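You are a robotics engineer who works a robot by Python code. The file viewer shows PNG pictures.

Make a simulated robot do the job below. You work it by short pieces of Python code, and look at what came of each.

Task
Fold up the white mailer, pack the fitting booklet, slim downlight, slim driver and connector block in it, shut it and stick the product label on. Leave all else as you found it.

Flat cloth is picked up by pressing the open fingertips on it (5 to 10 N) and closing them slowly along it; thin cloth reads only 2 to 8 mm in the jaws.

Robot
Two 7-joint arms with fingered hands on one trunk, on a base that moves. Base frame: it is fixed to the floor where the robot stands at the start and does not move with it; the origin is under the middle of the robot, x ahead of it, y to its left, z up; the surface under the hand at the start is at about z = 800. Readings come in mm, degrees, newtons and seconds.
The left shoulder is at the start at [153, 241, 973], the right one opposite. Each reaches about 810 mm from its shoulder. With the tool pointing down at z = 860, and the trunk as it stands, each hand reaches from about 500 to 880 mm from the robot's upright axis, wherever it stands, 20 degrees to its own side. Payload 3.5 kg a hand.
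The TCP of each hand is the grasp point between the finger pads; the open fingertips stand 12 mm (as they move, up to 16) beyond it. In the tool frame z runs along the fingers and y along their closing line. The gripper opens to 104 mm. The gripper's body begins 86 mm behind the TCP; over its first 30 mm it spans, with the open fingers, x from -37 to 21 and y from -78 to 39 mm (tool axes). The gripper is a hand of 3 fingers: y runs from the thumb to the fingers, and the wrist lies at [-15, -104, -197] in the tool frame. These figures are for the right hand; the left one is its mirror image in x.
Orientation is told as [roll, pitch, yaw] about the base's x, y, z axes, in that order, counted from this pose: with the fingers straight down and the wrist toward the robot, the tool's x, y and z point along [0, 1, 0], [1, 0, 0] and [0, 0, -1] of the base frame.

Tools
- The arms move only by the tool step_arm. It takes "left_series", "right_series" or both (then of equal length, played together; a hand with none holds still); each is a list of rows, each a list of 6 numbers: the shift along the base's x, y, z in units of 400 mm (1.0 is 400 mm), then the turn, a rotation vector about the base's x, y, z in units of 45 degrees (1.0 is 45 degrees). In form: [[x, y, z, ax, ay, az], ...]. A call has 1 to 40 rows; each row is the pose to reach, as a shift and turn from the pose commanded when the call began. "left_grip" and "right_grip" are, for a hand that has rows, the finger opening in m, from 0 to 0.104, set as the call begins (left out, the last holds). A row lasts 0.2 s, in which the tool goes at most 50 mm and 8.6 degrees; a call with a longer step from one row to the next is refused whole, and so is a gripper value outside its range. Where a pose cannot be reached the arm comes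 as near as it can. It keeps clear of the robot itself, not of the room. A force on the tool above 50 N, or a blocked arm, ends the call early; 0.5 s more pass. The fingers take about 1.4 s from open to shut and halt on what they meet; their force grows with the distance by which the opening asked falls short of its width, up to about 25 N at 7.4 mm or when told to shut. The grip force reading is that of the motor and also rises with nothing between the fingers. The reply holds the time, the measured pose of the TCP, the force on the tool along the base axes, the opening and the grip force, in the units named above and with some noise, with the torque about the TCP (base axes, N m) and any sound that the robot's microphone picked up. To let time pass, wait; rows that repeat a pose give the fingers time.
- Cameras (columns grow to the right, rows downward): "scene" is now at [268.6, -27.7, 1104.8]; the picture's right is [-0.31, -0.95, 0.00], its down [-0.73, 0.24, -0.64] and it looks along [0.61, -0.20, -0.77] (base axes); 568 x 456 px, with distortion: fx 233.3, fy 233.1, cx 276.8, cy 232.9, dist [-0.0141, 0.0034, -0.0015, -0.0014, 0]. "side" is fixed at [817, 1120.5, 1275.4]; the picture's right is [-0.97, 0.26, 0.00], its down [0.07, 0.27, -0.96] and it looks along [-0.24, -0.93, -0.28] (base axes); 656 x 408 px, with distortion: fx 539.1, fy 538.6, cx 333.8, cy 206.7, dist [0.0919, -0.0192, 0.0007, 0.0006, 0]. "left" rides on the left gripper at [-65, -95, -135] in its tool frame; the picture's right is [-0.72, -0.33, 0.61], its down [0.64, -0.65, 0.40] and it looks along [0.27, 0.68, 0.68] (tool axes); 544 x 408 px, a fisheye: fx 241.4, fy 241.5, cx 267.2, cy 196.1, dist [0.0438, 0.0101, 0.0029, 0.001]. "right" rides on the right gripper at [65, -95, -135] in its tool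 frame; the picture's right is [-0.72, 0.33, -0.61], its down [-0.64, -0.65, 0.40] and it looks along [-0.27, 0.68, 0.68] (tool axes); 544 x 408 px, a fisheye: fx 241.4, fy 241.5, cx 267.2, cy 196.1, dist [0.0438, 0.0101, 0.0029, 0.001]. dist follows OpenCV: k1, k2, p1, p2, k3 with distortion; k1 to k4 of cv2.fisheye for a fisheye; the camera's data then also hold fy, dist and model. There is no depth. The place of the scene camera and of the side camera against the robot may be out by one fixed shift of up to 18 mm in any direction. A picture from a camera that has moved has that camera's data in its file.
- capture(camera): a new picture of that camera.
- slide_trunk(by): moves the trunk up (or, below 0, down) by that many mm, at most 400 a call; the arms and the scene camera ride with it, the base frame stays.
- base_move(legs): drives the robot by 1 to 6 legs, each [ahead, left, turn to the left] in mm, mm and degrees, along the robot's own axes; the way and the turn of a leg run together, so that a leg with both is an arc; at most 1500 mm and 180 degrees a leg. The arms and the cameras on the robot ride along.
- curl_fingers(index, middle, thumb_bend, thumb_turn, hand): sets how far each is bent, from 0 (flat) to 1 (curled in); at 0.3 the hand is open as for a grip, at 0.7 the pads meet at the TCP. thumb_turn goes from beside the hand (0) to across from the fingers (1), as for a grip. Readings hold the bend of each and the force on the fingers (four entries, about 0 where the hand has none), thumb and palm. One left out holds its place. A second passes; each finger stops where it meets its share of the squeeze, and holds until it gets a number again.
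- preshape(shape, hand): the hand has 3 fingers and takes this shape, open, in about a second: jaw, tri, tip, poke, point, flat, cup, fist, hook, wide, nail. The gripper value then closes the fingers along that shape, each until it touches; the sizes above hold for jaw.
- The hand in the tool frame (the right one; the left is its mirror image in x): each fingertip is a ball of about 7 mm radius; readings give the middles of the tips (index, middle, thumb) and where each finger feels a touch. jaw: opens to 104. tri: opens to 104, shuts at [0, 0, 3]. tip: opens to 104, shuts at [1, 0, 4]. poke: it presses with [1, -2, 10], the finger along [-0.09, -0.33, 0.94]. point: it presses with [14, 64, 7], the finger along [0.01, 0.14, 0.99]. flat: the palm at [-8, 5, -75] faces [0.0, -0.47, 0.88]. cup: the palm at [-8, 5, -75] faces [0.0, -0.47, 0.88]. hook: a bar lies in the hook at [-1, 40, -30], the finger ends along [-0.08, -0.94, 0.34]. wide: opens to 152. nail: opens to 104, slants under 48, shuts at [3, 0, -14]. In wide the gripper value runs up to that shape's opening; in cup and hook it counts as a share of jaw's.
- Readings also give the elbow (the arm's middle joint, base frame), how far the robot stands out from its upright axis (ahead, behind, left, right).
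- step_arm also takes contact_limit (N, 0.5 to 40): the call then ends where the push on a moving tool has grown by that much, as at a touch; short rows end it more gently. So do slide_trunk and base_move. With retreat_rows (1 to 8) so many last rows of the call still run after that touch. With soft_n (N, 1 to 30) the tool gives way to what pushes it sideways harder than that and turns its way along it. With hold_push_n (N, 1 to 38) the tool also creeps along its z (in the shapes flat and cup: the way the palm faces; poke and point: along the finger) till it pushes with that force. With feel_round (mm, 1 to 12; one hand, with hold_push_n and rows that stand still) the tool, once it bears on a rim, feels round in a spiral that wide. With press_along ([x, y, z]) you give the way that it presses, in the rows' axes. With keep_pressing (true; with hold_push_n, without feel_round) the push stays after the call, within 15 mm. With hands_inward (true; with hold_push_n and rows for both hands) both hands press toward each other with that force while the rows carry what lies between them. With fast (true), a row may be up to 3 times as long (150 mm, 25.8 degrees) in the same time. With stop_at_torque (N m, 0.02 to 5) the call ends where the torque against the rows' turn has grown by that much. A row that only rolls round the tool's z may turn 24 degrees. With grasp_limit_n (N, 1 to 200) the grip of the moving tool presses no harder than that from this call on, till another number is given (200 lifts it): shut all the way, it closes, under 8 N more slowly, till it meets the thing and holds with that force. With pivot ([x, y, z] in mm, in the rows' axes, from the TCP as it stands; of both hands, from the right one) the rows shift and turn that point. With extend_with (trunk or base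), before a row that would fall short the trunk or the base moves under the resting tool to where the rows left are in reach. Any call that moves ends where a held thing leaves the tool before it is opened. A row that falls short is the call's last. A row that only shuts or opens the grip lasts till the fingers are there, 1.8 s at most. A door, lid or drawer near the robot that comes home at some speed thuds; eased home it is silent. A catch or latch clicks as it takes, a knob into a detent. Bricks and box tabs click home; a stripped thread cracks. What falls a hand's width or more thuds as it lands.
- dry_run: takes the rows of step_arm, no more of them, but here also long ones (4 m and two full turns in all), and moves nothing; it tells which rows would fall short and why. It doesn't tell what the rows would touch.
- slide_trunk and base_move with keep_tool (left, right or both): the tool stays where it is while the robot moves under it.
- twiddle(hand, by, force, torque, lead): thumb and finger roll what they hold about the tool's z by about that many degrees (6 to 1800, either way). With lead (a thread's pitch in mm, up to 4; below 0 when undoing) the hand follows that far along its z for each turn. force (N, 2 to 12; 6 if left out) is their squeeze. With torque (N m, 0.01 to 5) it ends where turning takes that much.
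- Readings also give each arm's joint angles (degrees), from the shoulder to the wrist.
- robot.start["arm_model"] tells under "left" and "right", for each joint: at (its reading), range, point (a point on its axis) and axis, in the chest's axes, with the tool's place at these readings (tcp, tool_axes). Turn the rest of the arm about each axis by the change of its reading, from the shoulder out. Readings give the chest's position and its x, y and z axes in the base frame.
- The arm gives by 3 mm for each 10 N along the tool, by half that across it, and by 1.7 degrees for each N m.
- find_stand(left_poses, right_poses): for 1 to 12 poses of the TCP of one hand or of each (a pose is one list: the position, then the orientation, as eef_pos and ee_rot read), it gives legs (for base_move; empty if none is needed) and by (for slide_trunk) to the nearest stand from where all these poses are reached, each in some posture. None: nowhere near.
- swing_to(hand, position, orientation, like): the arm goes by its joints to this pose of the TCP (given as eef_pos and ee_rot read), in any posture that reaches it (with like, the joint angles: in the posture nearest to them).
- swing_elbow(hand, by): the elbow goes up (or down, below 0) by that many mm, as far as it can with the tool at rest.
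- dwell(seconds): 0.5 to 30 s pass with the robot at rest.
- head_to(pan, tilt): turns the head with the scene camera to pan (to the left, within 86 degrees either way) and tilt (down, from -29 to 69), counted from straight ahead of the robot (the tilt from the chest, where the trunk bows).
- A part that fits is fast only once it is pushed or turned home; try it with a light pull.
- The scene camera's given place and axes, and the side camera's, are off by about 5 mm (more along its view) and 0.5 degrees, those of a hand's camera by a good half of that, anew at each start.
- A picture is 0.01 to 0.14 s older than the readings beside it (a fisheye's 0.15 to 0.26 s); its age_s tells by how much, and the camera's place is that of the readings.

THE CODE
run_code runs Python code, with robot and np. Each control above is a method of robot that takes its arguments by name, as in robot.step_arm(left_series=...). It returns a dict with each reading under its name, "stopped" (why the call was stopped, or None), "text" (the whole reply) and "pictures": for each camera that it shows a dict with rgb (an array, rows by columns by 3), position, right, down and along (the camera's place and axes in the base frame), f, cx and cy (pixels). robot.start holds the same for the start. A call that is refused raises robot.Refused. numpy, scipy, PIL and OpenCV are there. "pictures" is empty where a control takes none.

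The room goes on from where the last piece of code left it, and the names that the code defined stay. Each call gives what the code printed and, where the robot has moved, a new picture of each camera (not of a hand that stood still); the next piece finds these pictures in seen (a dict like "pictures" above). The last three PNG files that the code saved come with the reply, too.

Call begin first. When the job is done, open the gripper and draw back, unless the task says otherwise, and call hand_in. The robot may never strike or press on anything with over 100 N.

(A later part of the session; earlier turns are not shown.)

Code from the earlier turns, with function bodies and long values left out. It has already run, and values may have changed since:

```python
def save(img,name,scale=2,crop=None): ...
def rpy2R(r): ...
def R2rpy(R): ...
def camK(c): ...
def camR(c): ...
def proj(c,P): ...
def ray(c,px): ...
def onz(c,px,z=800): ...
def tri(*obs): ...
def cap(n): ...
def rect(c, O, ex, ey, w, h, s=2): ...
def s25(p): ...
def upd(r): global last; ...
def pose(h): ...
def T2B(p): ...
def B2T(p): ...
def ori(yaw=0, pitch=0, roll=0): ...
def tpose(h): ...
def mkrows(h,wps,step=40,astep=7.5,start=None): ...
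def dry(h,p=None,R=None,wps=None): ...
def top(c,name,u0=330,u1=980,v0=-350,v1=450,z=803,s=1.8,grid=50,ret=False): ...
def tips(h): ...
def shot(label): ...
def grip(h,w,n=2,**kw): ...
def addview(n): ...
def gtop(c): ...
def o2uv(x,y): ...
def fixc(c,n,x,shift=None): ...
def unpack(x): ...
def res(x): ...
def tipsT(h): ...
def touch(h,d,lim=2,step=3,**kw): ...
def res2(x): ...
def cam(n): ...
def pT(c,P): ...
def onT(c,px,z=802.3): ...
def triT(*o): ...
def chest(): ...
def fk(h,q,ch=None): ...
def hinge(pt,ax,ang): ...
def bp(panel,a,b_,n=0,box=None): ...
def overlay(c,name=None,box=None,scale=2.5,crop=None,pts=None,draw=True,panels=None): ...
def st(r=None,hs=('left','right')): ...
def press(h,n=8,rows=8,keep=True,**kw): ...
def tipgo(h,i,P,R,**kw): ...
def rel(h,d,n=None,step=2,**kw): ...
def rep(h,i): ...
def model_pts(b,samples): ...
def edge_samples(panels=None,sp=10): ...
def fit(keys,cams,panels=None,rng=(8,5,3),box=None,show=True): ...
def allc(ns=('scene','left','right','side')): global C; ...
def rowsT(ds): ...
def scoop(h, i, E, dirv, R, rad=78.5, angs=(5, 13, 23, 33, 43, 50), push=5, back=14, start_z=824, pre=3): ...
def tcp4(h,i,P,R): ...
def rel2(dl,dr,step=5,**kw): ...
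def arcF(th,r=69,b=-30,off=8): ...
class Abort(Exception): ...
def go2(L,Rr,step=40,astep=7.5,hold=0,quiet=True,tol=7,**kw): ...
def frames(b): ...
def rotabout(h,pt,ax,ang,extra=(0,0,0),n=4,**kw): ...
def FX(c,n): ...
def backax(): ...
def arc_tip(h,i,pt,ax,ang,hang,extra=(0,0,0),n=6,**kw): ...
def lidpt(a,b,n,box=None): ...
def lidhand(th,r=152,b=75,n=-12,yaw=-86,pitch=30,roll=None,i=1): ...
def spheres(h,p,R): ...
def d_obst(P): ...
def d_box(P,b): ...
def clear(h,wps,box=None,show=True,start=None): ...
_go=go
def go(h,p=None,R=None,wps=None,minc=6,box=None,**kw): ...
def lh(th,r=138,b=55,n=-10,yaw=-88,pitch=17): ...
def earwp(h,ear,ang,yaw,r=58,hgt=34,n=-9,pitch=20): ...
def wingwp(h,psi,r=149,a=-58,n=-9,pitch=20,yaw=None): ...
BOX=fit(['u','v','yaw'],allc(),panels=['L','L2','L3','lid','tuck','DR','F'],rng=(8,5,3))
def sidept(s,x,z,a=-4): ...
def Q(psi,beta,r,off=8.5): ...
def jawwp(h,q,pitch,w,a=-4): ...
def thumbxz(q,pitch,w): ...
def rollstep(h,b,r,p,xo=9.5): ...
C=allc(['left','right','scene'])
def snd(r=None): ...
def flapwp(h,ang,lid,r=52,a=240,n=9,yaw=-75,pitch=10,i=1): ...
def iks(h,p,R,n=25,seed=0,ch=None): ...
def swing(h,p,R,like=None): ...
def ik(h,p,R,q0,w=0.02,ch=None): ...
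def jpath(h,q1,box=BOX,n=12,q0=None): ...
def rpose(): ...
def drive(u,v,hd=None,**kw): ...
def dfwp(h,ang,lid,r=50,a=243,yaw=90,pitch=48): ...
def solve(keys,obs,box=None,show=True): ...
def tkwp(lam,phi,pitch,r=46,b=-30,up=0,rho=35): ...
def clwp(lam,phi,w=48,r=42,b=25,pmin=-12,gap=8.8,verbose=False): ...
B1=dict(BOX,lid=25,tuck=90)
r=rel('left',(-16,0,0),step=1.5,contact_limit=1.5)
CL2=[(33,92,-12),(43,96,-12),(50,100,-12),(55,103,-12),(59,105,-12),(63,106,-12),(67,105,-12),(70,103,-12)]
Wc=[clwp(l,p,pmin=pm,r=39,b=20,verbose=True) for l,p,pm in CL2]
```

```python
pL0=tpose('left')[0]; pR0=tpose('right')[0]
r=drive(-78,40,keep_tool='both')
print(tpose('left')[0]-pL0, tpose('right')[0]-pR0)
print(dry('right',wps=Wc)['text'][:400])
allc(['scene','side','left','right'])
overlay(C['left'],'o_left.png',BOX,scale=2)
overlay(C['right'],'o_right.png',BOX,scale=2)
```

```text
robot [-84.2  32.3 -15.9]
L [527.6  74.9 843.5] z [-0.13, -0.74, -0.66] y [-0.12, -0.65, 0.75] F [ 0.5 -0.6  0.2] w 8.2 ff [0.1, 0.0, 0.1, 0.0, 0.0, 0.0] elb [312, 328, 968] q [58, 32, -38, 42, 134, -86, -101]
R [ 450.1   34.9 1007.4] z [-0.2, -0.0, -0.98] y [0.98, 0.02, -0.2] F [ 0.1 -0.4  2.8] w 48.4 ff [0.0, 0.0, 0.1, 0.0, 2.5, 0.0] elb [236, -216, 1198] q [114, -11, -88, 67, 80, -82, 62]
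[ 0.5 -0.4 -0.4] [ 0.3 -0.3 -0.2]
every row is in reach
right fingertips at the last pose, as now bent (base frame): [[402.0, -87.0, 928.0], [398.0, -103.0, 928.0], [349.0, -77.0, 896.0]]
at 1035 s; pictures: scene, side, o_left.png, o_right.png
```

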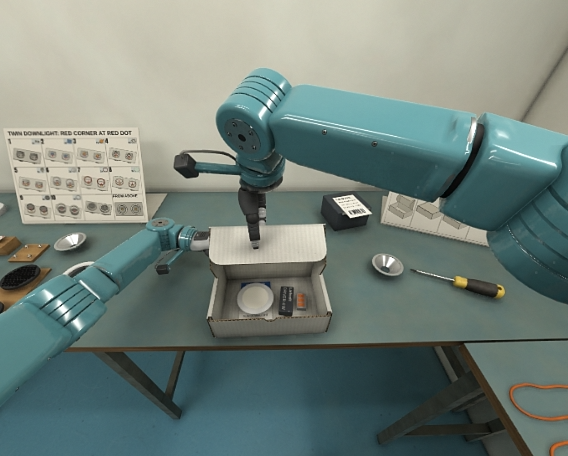

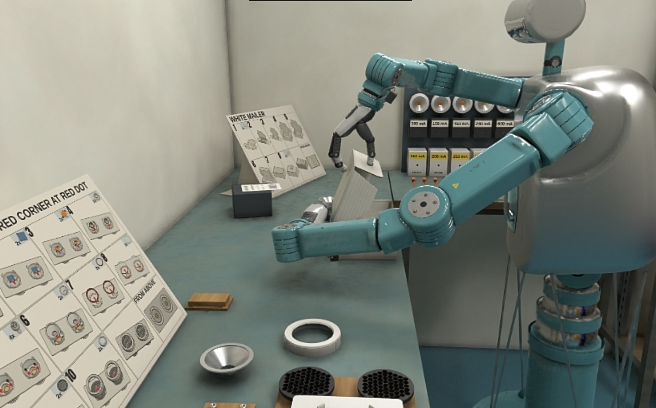

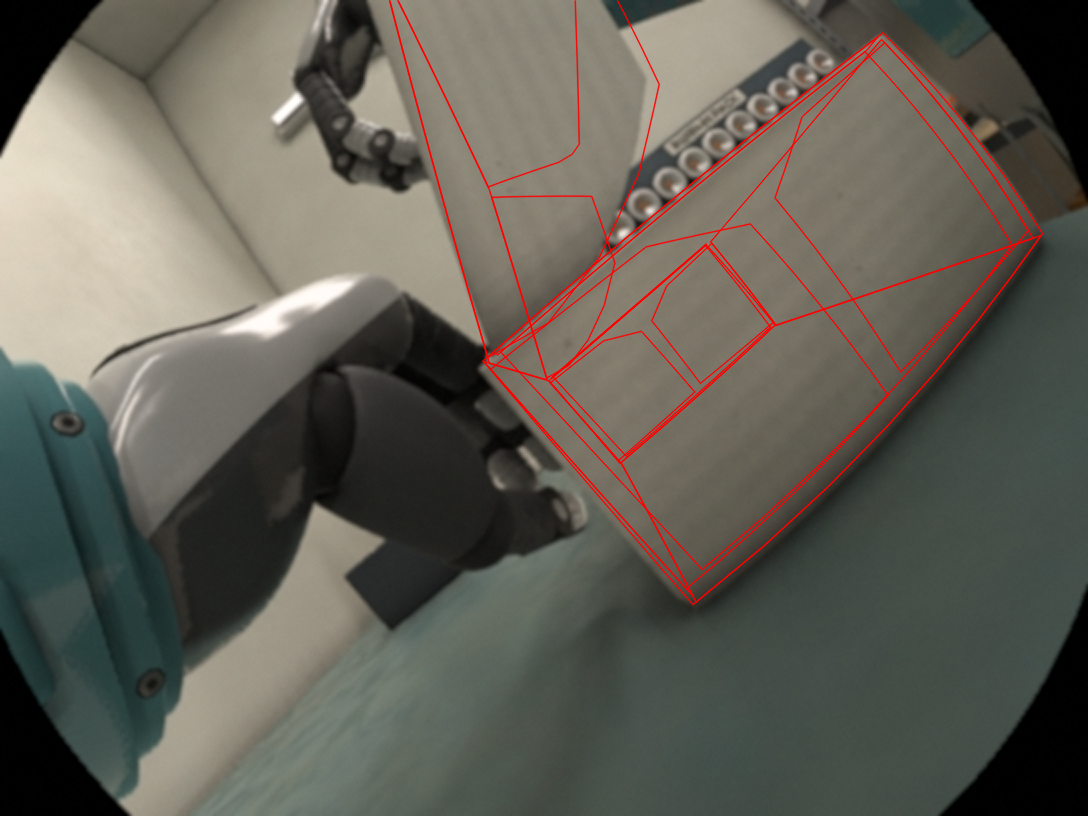

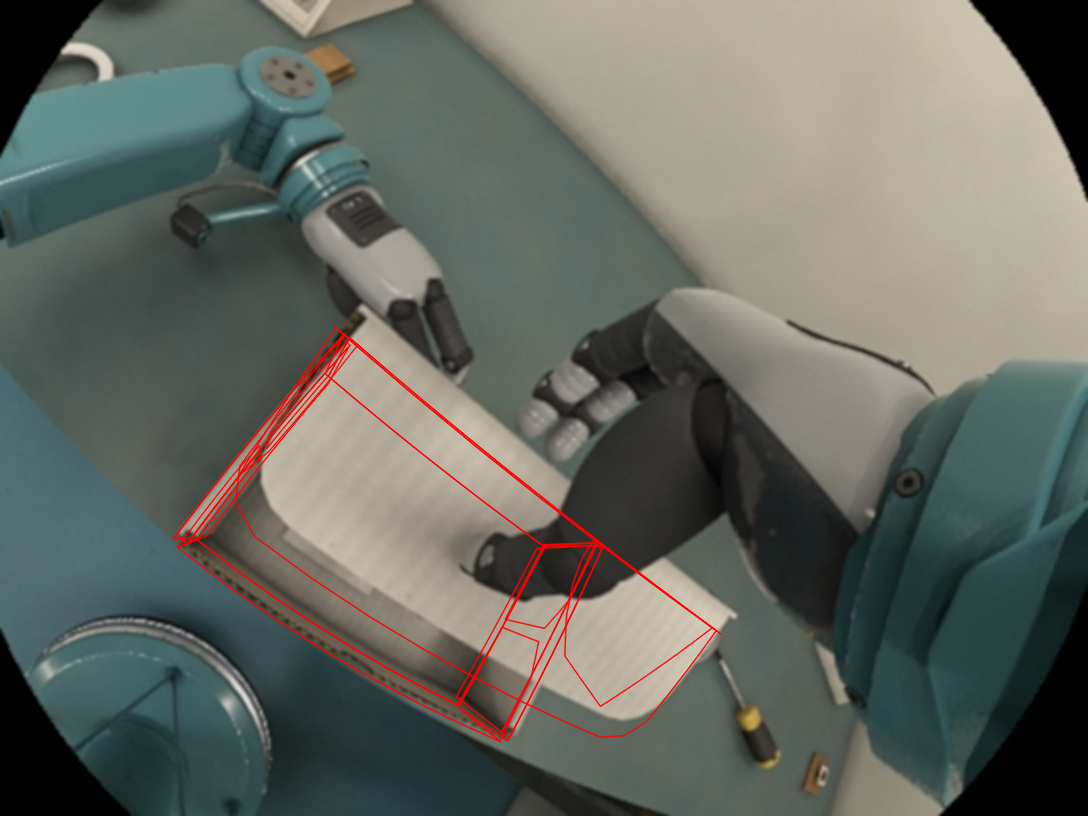

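```python
r=_go('right',wps=Wc[:3],step=5,astep=3,hold=2); st(r)
allc(['scene','side','left','right'])
B1=dict(BOX,lid=50,tuck=100)
overlay(C['side'],'o_side.png',B1,scale=7,crop=(300,110,420,270))
overlay(C['right'],'o_right.png',B1,scale=2)
overlay(C['left'],'o_left.png',B1,scale=2)
```

```text
L [527.2  75.  843.5] z [-0.13, -0.74, -0.66] y [-0.12, -0.65, 0.75] F [ 0.6 -0.2 -0.3] w 8.2 ff [0.0, 0.1, 0.0, 0.1, 0.0, 0.0] elb [311, 324, 971] q [58, 32, -38, 41, 134, -87, -101]
R [398.1  35.5 959.4] z [0.2, 0.01, -0.98] y [0.98, 0.04, 0.2] F [-1.4 -1.4  2.7] w 48.2 ff [0.2, 0.3, 0.1, 0.1, 2.8, 0.0] elb [238, -265, 1150] q [105, -2, -93, 106, 45, -87, 93]
at 1039 s; pictures: scene, right, side, o_side.png, o_right.png, o_left.png
```

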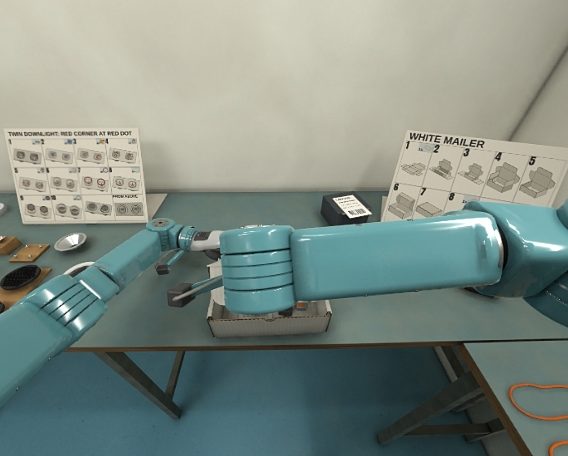

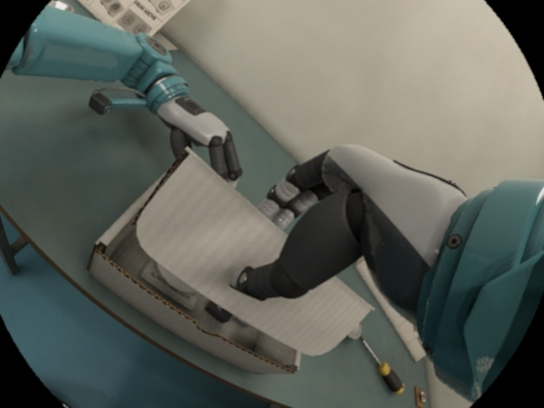

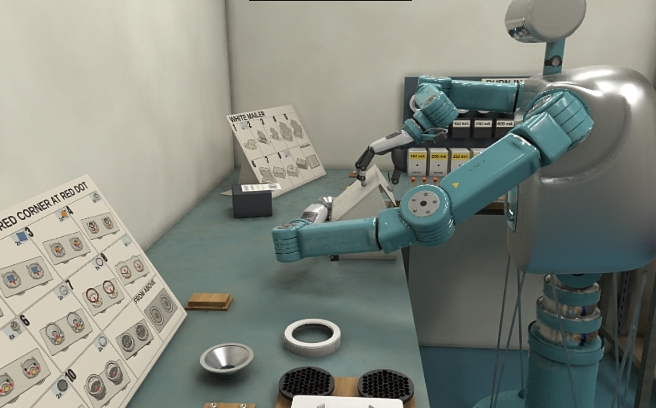

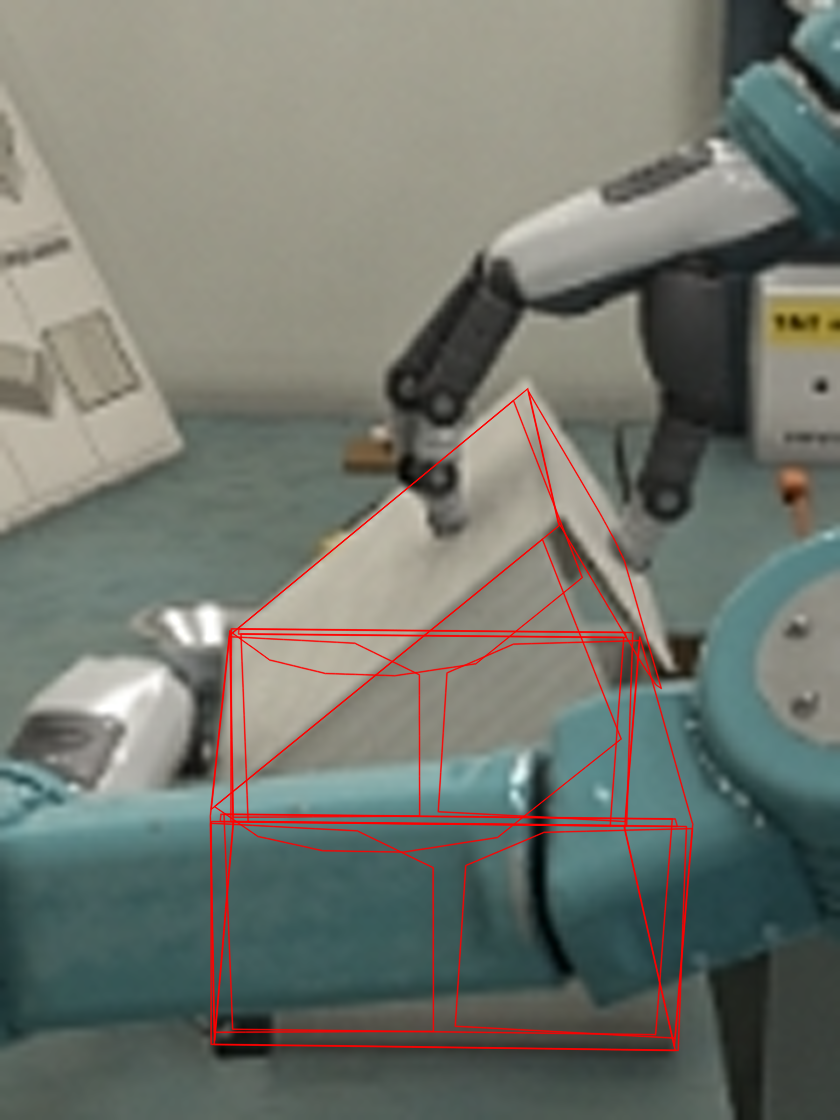

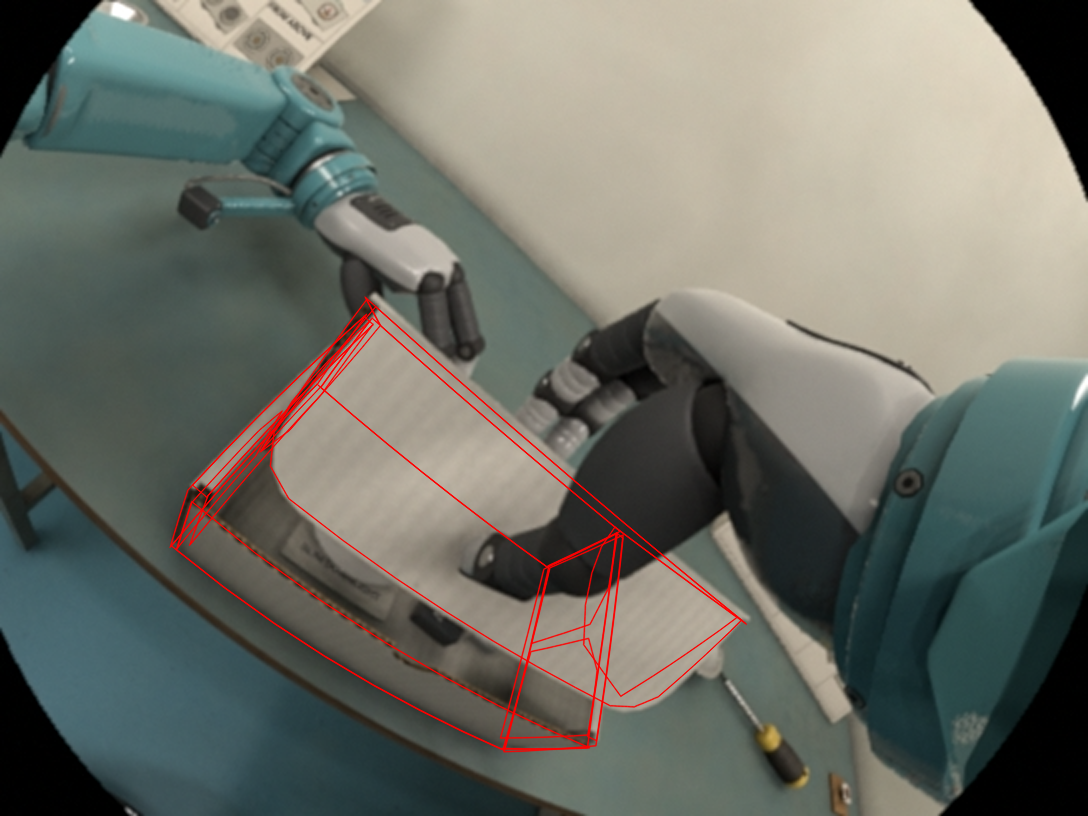

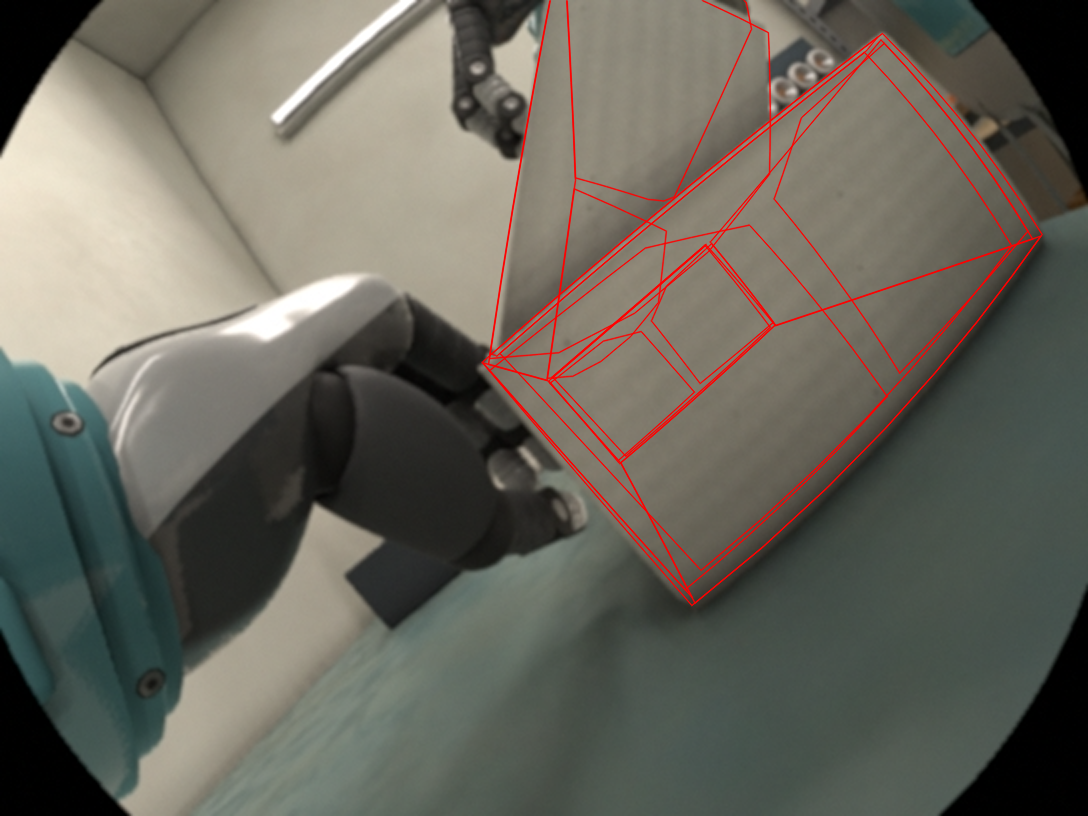

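```python
r=_go('right',wps=Wc[3:5],step=4,astep=2.5,hold=2); st(r)
allc(['scene','side','left','right'])
B1=dict(BOX,lid=59,tuck=105)
overlay(C['side'],'o_side.png',B1,scale=9,crop=(340,150,420,240))
overlay(C['right'],'o_right.png',B1,scale=3.5,crop=(70,120,400,400))
overlay(C['right'],'o_right2.png',B1,scale=3.5,crop=(70,120,400,400),draw=False)
```

```text
L [527.4  75.3 843.7] z [-0.13, -0.74, -0.66] y [-0.11, -0.65, 0.75] F [ 1.5  0.7 -0.1] w 8.5 ff [1.1, 0.0, 0.1, 0.0, 0.0, 0.0] elb [313, 325, 972] q [58, 32, -38, 41, 134, -87, -101]
R [393.   33.  940.3] z [0.35, 0.01, -0.94] y [0.94, 0.03, 0.35] F [-3.7  0.7  2.6] w 47.6 ff [0.2, 0.3, 0.0, 0.1, 3.2, 0.0] elb [240, -267, 1122] q [100, -2, -98, 112, 30, -92, 100]
at 1041 s; pictures: scene, right, side, o_side.png, o_right.png, o_right2.png
```

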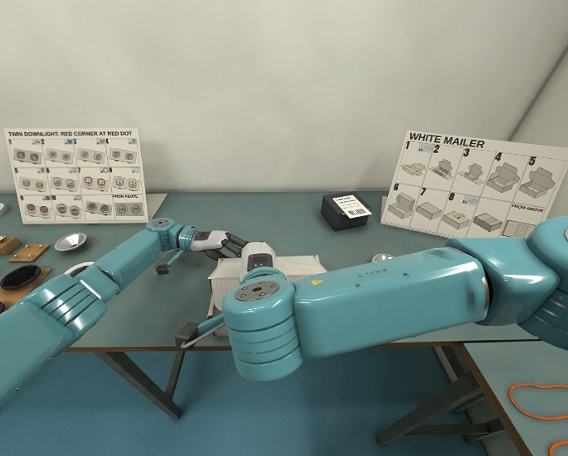

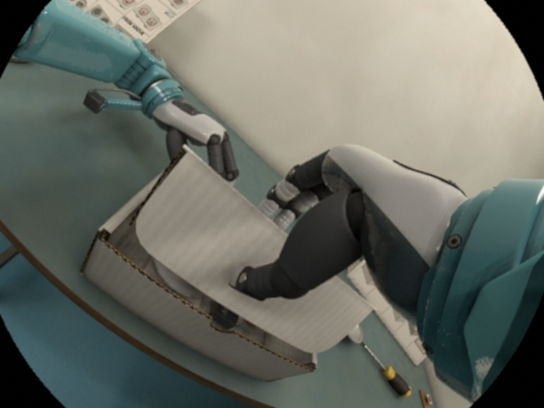

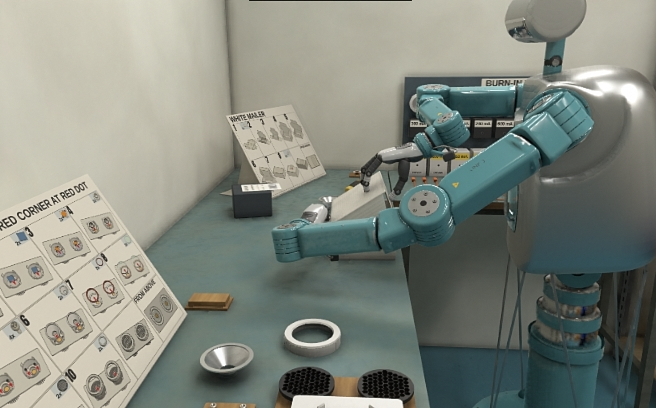

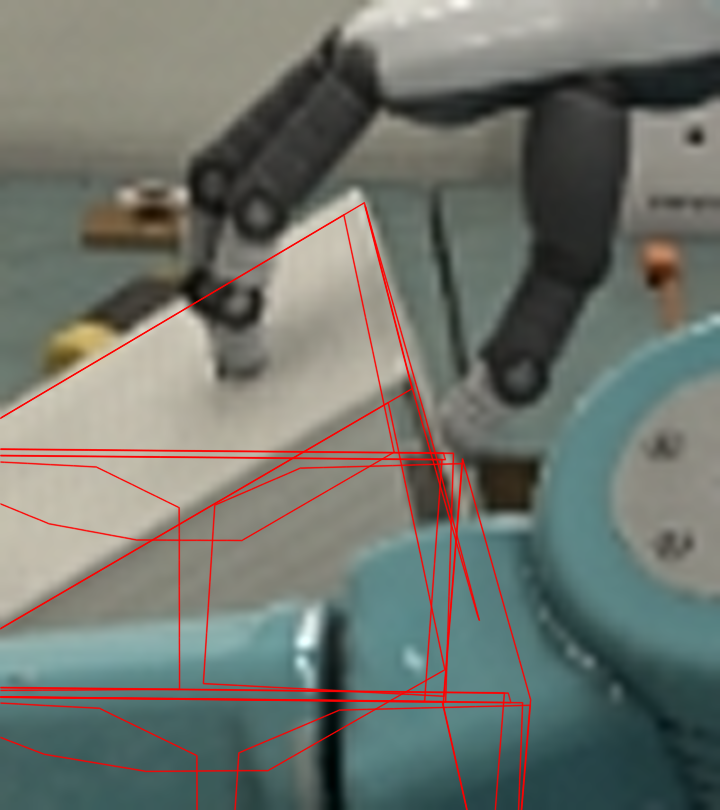

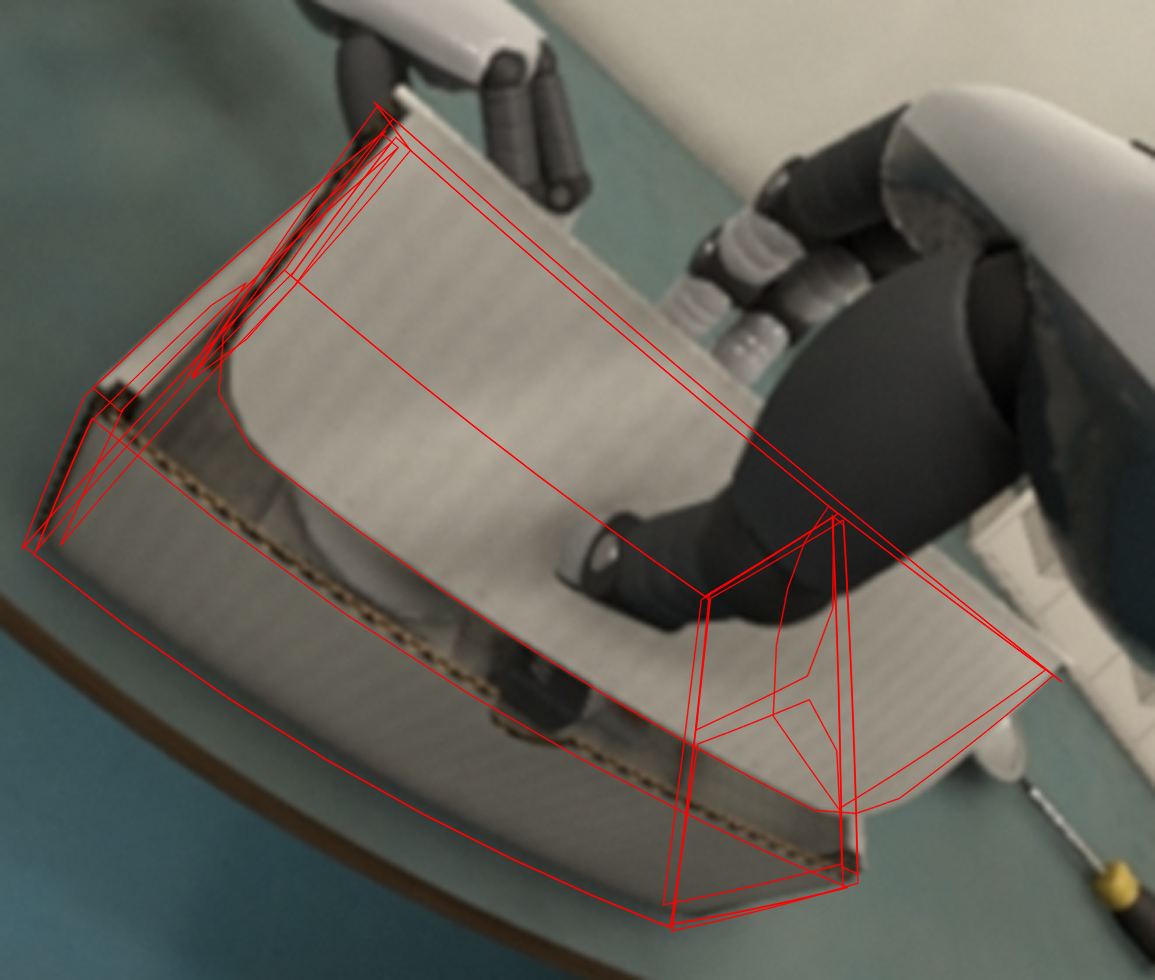

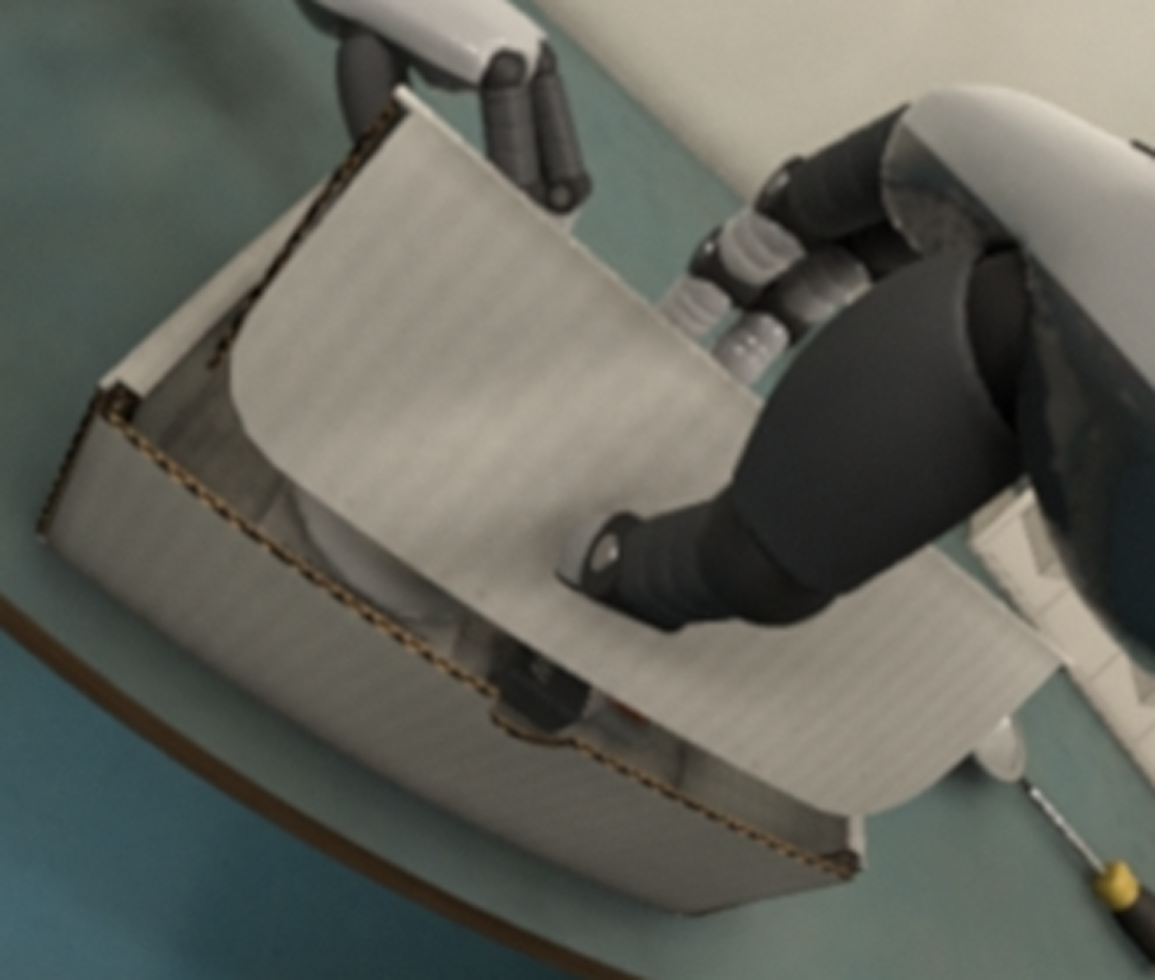

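```python
def cp(x,y,s,o): return ((x+0.5)/s-0.5+o[0],(y+0.5)/s-0.5+o[1])
o=(70,120)
obs=[(C['right'],'F',-155.5,114.5,cp(105,410,3.5,o)),(C['right'],'F',-155.5,-114.5,cp(852,872,3.5,o)),
(C['right'],'F',-77,114.5,cp(48,542,3.5,o)),(C['right'],'F',-77,-114.5,cp(685,914,3.5,o)),
(C['right'],'lid',306,107.5,cp(398,93,3.5,o)),(C['right'],'lid',306,-107.5,cp(1068,664,3.5,o)),
(C['right'],'tuck',377.5,85,cp(262,455,3.5,o)),(C['right'],'tuck',377.5,-85,cp(815,808,3.5,o)),
(C['side'],'lid',306,107.5,cp(408,380,9,(340,150))),(C['side'],'lid',306,-107.5,cp(357,192,9,(340,150)))]
B2=solve(['u','v','yaw','lid','tuck'],obs,box=B1)
for b in (-85,0,85):
    print(b,bp('tuck',377.5,b,-1.2,B2)-bp('F',-155.5,b,1.2,B2))
overlay(C['left'],'o_left.png',B2,scale=2)
overlay(C['right'],'o_right.png',B2,scale=3.5,crop=(70,120,400,400))
```

```text
{'u': 437.0, 'v': 13.7, 'yaw': 2.0, 'lid': 58.6, 'tuck': 101.0} [ 1.4  0.5 -0.4  0.4 -0.1  1.7 -4.4 -0.2 -1.1  1.  -1.5  0.5  0.  -1.5  2.9  0.1 -1.6  0.3 -1.3  0.7]
-85 [ 4.2  0.1 15. ]
0 [ 4.2  0.1 15. ]
85 [ 4.2  0.1 15. ]
at 1041 s; pictures: o_left.png, o_right.png
```

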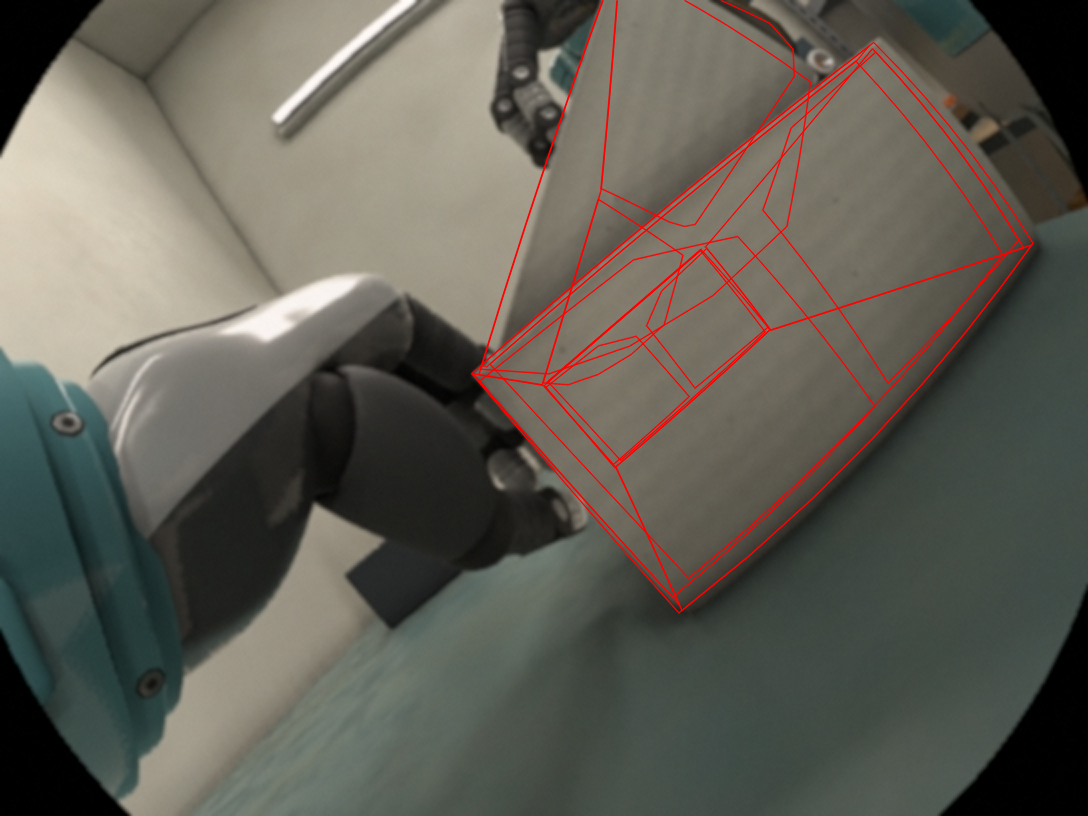

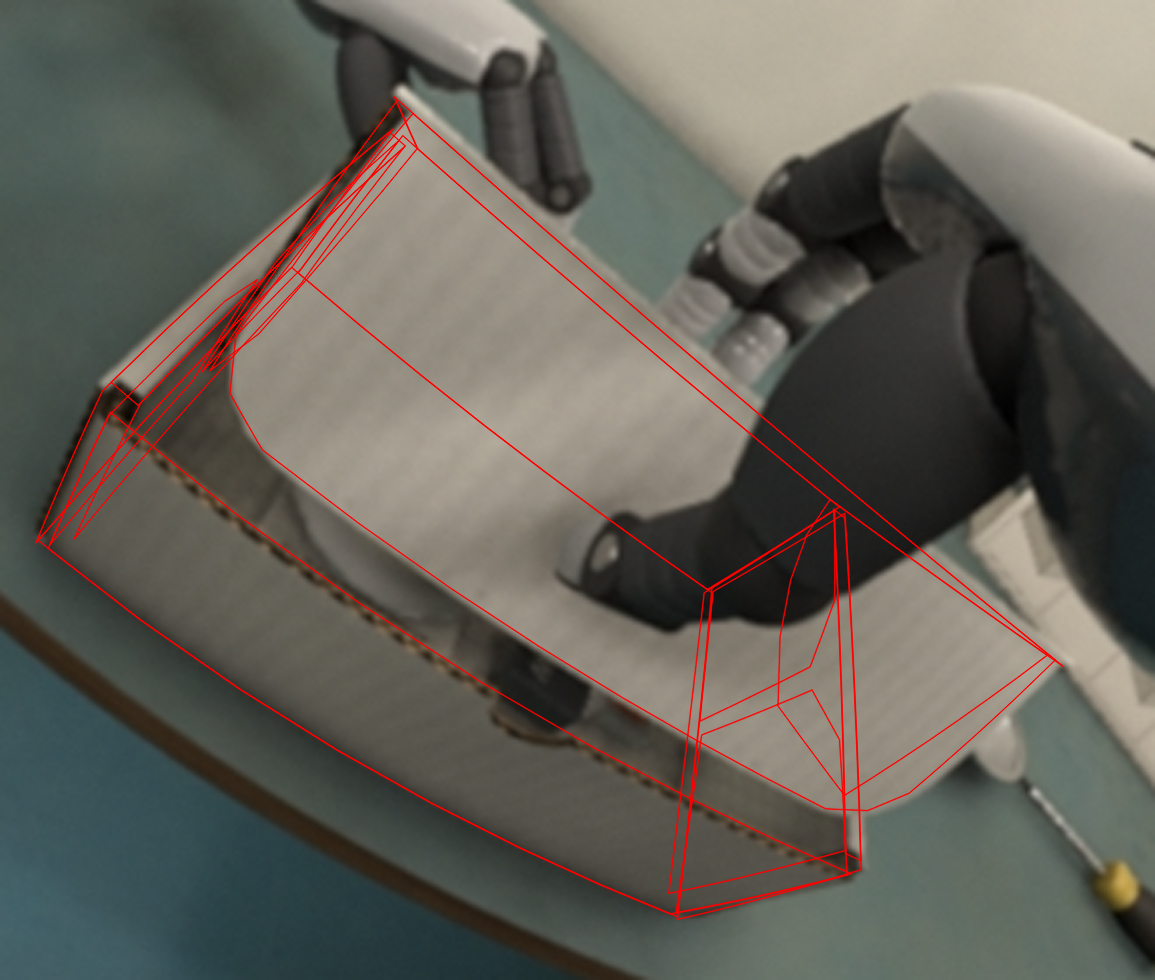

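```python
BOX.update(u=436.0,v=14.5,yaw=1.8,lid=59,tuck=103)
CL3=[(59.5,106,-12),(62,106.5,-12),(65,106.5,-12),(68,105,-12),(70.5,103.5,-12)]
Wc=[clwp(l,p,pmin=pm,r=39,b=20,verbose=True) for l,p,pm in CL3]
r=_go('right',wps=Wc[:2],step=2,astep=2,hold=2); st(r)
allc(['side','left','right'])
B1=dict(BOX,lid=62,tuck=106.5)
overlay(C['right'],'o_right.png',B1,scale=3.5,crop=(70,120,400,400))
overlay(C['right'],'o_right2.png',B1,scale=3.5,crop=(70,120,400,400),draw=False)
overlay(C['left'],'o_left.png',B1,scale=5,crop=(330,0,544,170),draw=False)
```

```text
(59.5, 106) pitch 21 fgap -0 TCP [396.  33. 938.] tip inside 9.9 above 10.5 thumb above wall 44
(62, 106.5) pitch 23 fgap 0 TCP [393.  33. 932.] tip inside 10.2 above 3.9 thumb above wall 37
(65, 106.5) pitch 26 fgap 0 TCP [391.  33. 926.] tip inside 10.3 above -3.8 thumb above wall 29
(68, 105) pitch 29 fgap 0 TCP [388.  33. 920.] tip inside 8.9 above -11.2 thumb above wall 22
(70.5, 103.5) pitch 32 fgap 0 TCP [385.  33. 915.] tip inside 7.7 above -17.5 thumb above wall 16
L [527.3  76.4 843.9] z [-0.13, -0.74, -0.67] y [-0.11, -0.66, 0.75] F [4.6 0.5 0.8] w 7.5 ff [3.4, 0.0, 0.1, 0.0, 0.0, 0.0] elb [313, 325, 972] q [59, 32, -38, 41, 134, -87, -101]
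R [394.4  32.1 931.5] z [0.4, 0.01, -0.92] y [0.92, 0.03, 0.4] F [-1.7 -0.1  2.9] w 48.0 ff [0.6, 0.3, 0.0, 0.1, 3.1, 0.0] elb [239, -262, 1102] q [96, -2, -99, 113, 23, -94, 99]
at 1043 s; pictures: scene, right, side, o_right.png, o_right2.png, o_left.png
```

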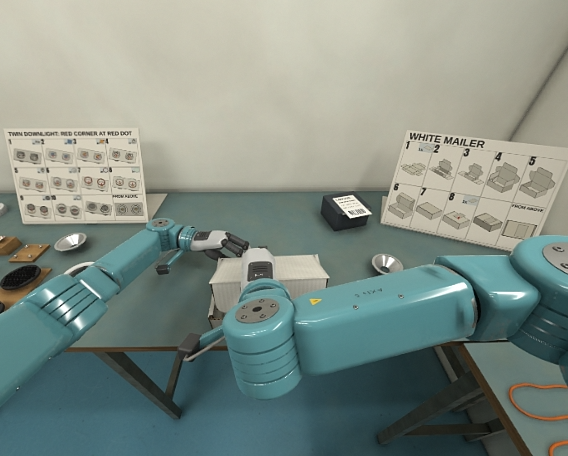

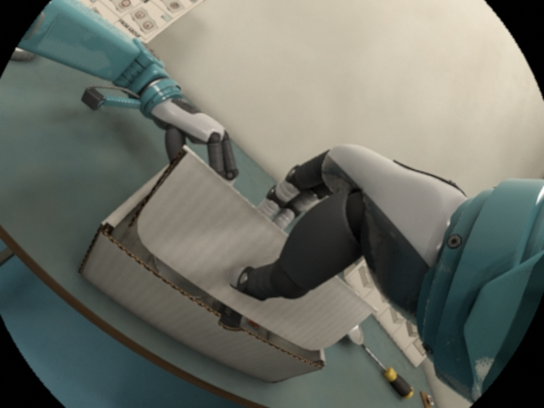

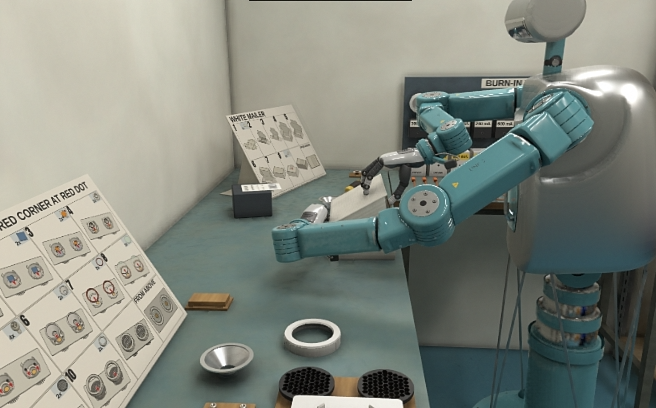

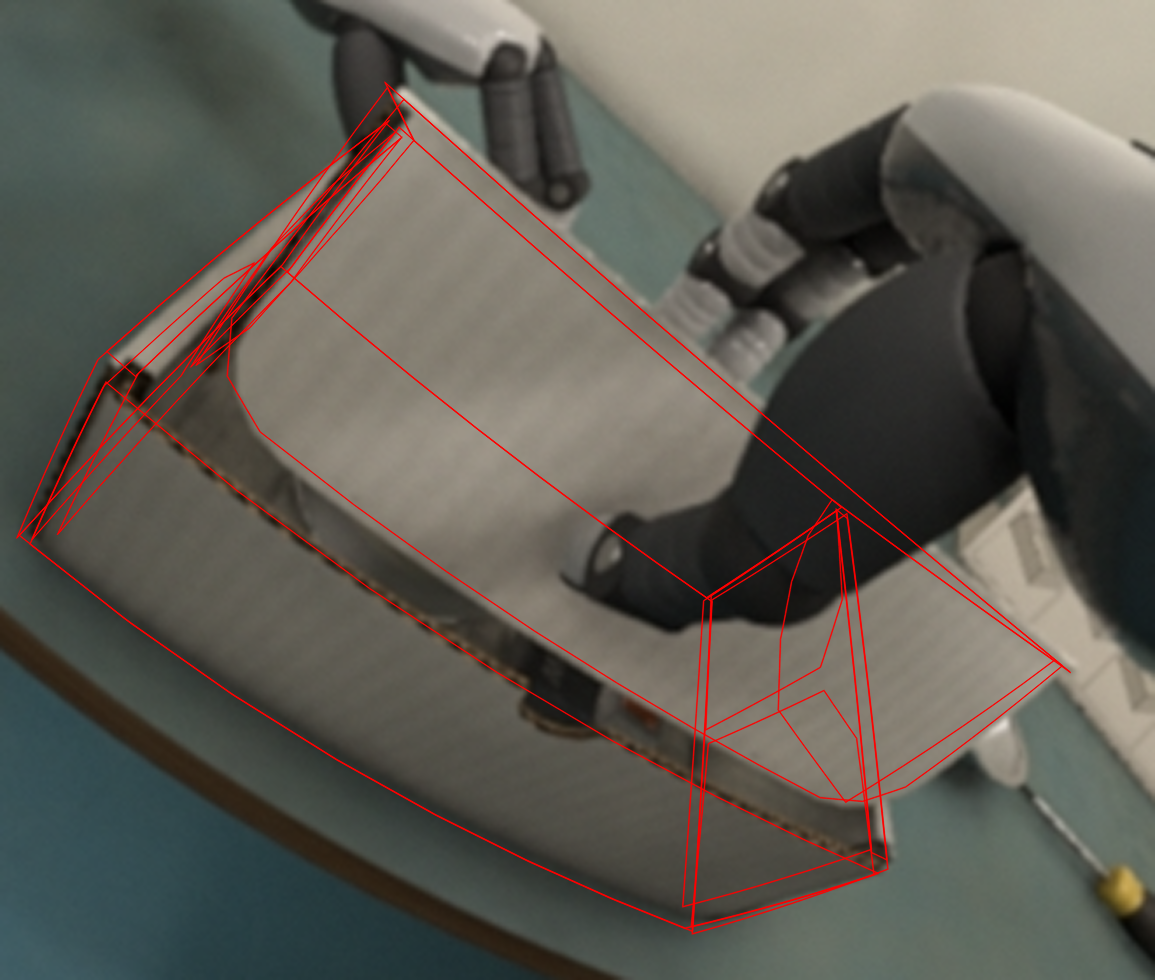

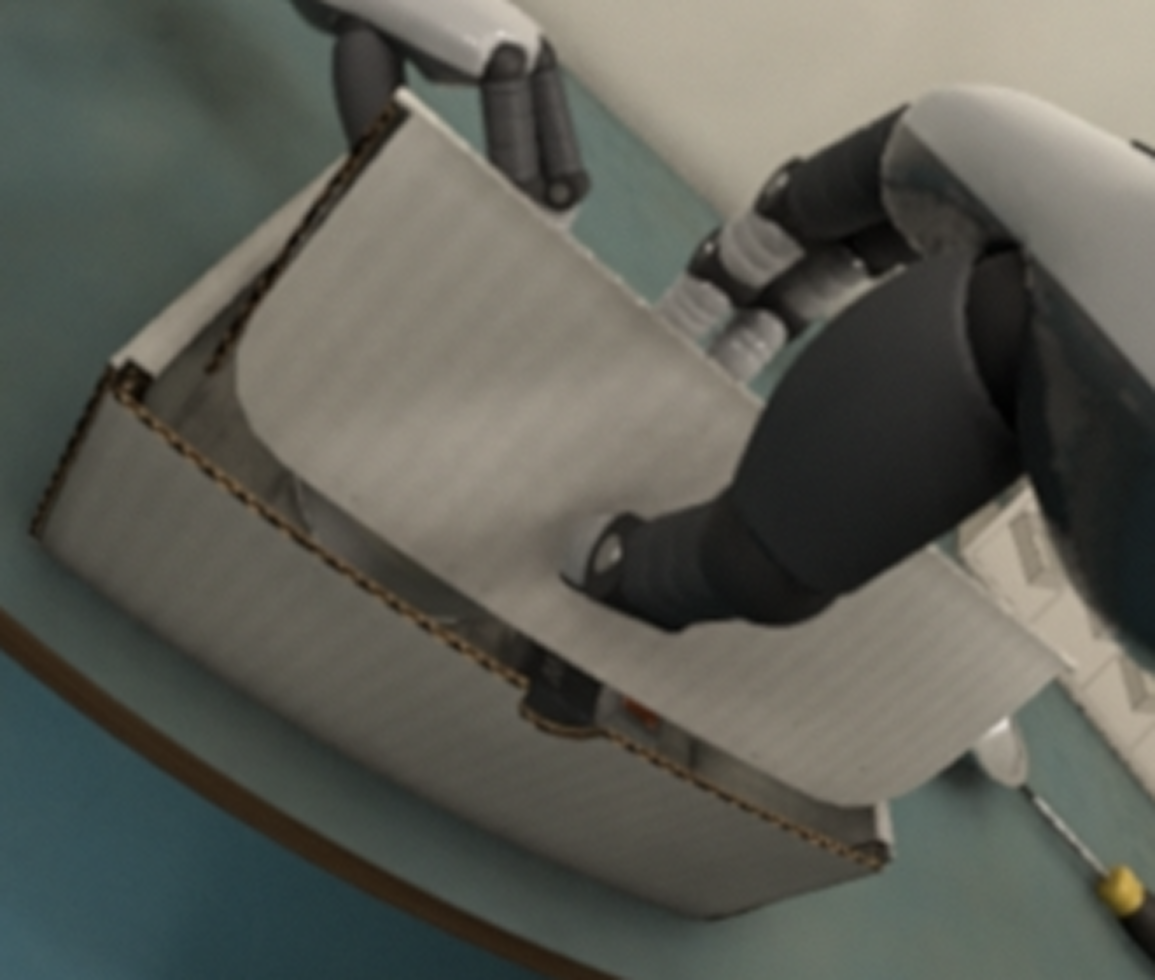

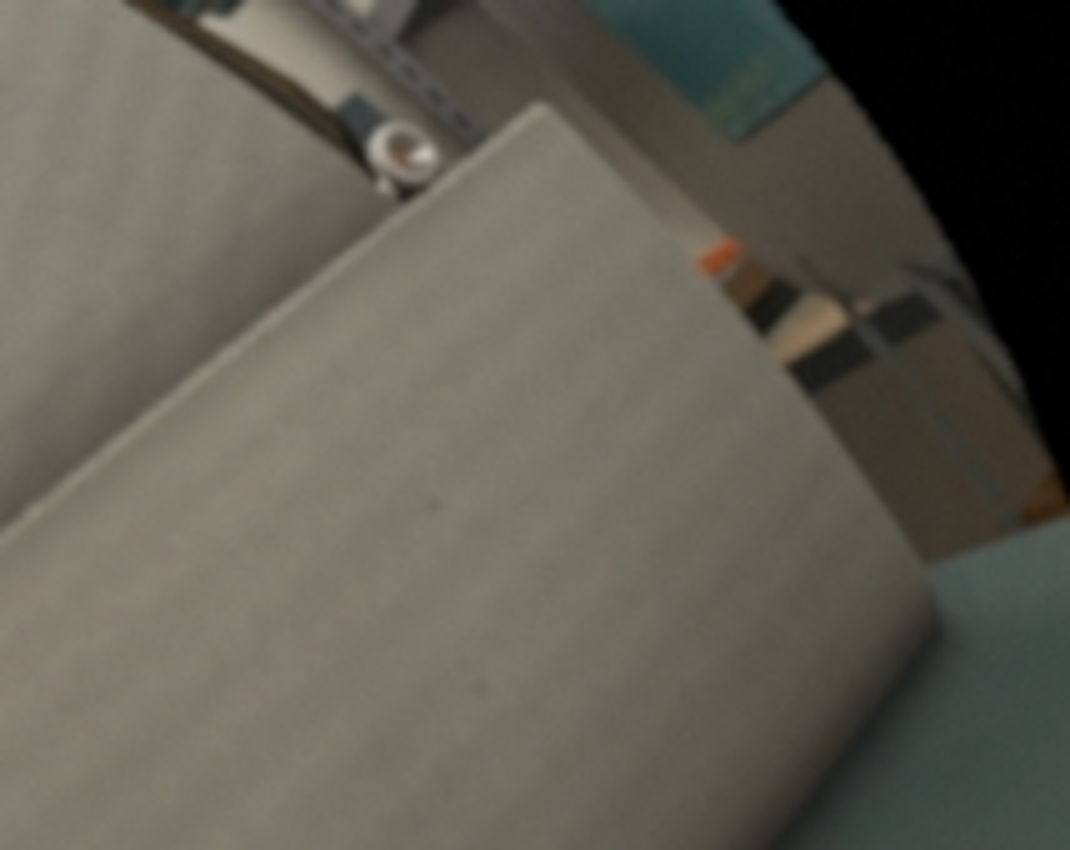

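```python
r=_go('right',wps=Wc[2:],step=2.5,astep=2,hold=2); st(r)
allc(['side','left','right'])
B1=dict(BOX,lid=70.5,tuck=103.5)
overlay(C['right'],'o_right2.png',B1,scale=3.5,crop=(70,120,400,400),draw=False)
overlay(C['side'],'o_side.png',B1,scale=9,crop=(330,150,420,240))
print(tipsT('right')); print({k:v for k,v in r.items() if k.startswith('right_') and 'bend' in k or 'finger' in k})
```

```text
L [526.9  76.3 843.8] z [-0.13, -0.74, -0.67] y [-0.12, -0.66, 0.75] F [0.7 1.1 0.3] w 8.2 ff [1.3, 0.1, 0.0, 0.0, 0.0, 0.0] elb [310, 323, 967] q [58, 32, -38, 41, 134, -87, -101]
R [383.6  33.8 912.7] z [0.54, 0.02, -0.84] y [0.84, 0.03, 0.54] F [-0.9 -0.8  0.8] w 48.7 ff [1.0, 0.6, 0.0, 0.1, 1.9, 0.0] elb [232, -262, 1057] q [88, -1, -103, 116, 4, -100, 99]
[[412.   40.3 926. ]
 [411.9  24.1 926. ]
 [358.3  32.8 892.7]]
{'left_finger forces': [1.3, 0.1, 0.0, 0.0, 0.0, 0.0], 'left_fingertips': [[-6.6, 10.4, 4.2], [11.6, 11.6, 4.5], [0.1, -12.1, 3.3]], 'right_bend': [0.52, 0.51, 0.51, 1.0], 'right_finger forces': [1.0, 0.6, 0.0, 0.1, 1.9, 0.0], 'right_fingertips': [[5.5, 31.3, 4.1], [-10.7, 30.7, 3.8], [-0.1, -32.1, 3.3]]}
at 1045 s; pictures: scene, right, side, o_right2.png, o_side.png
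```

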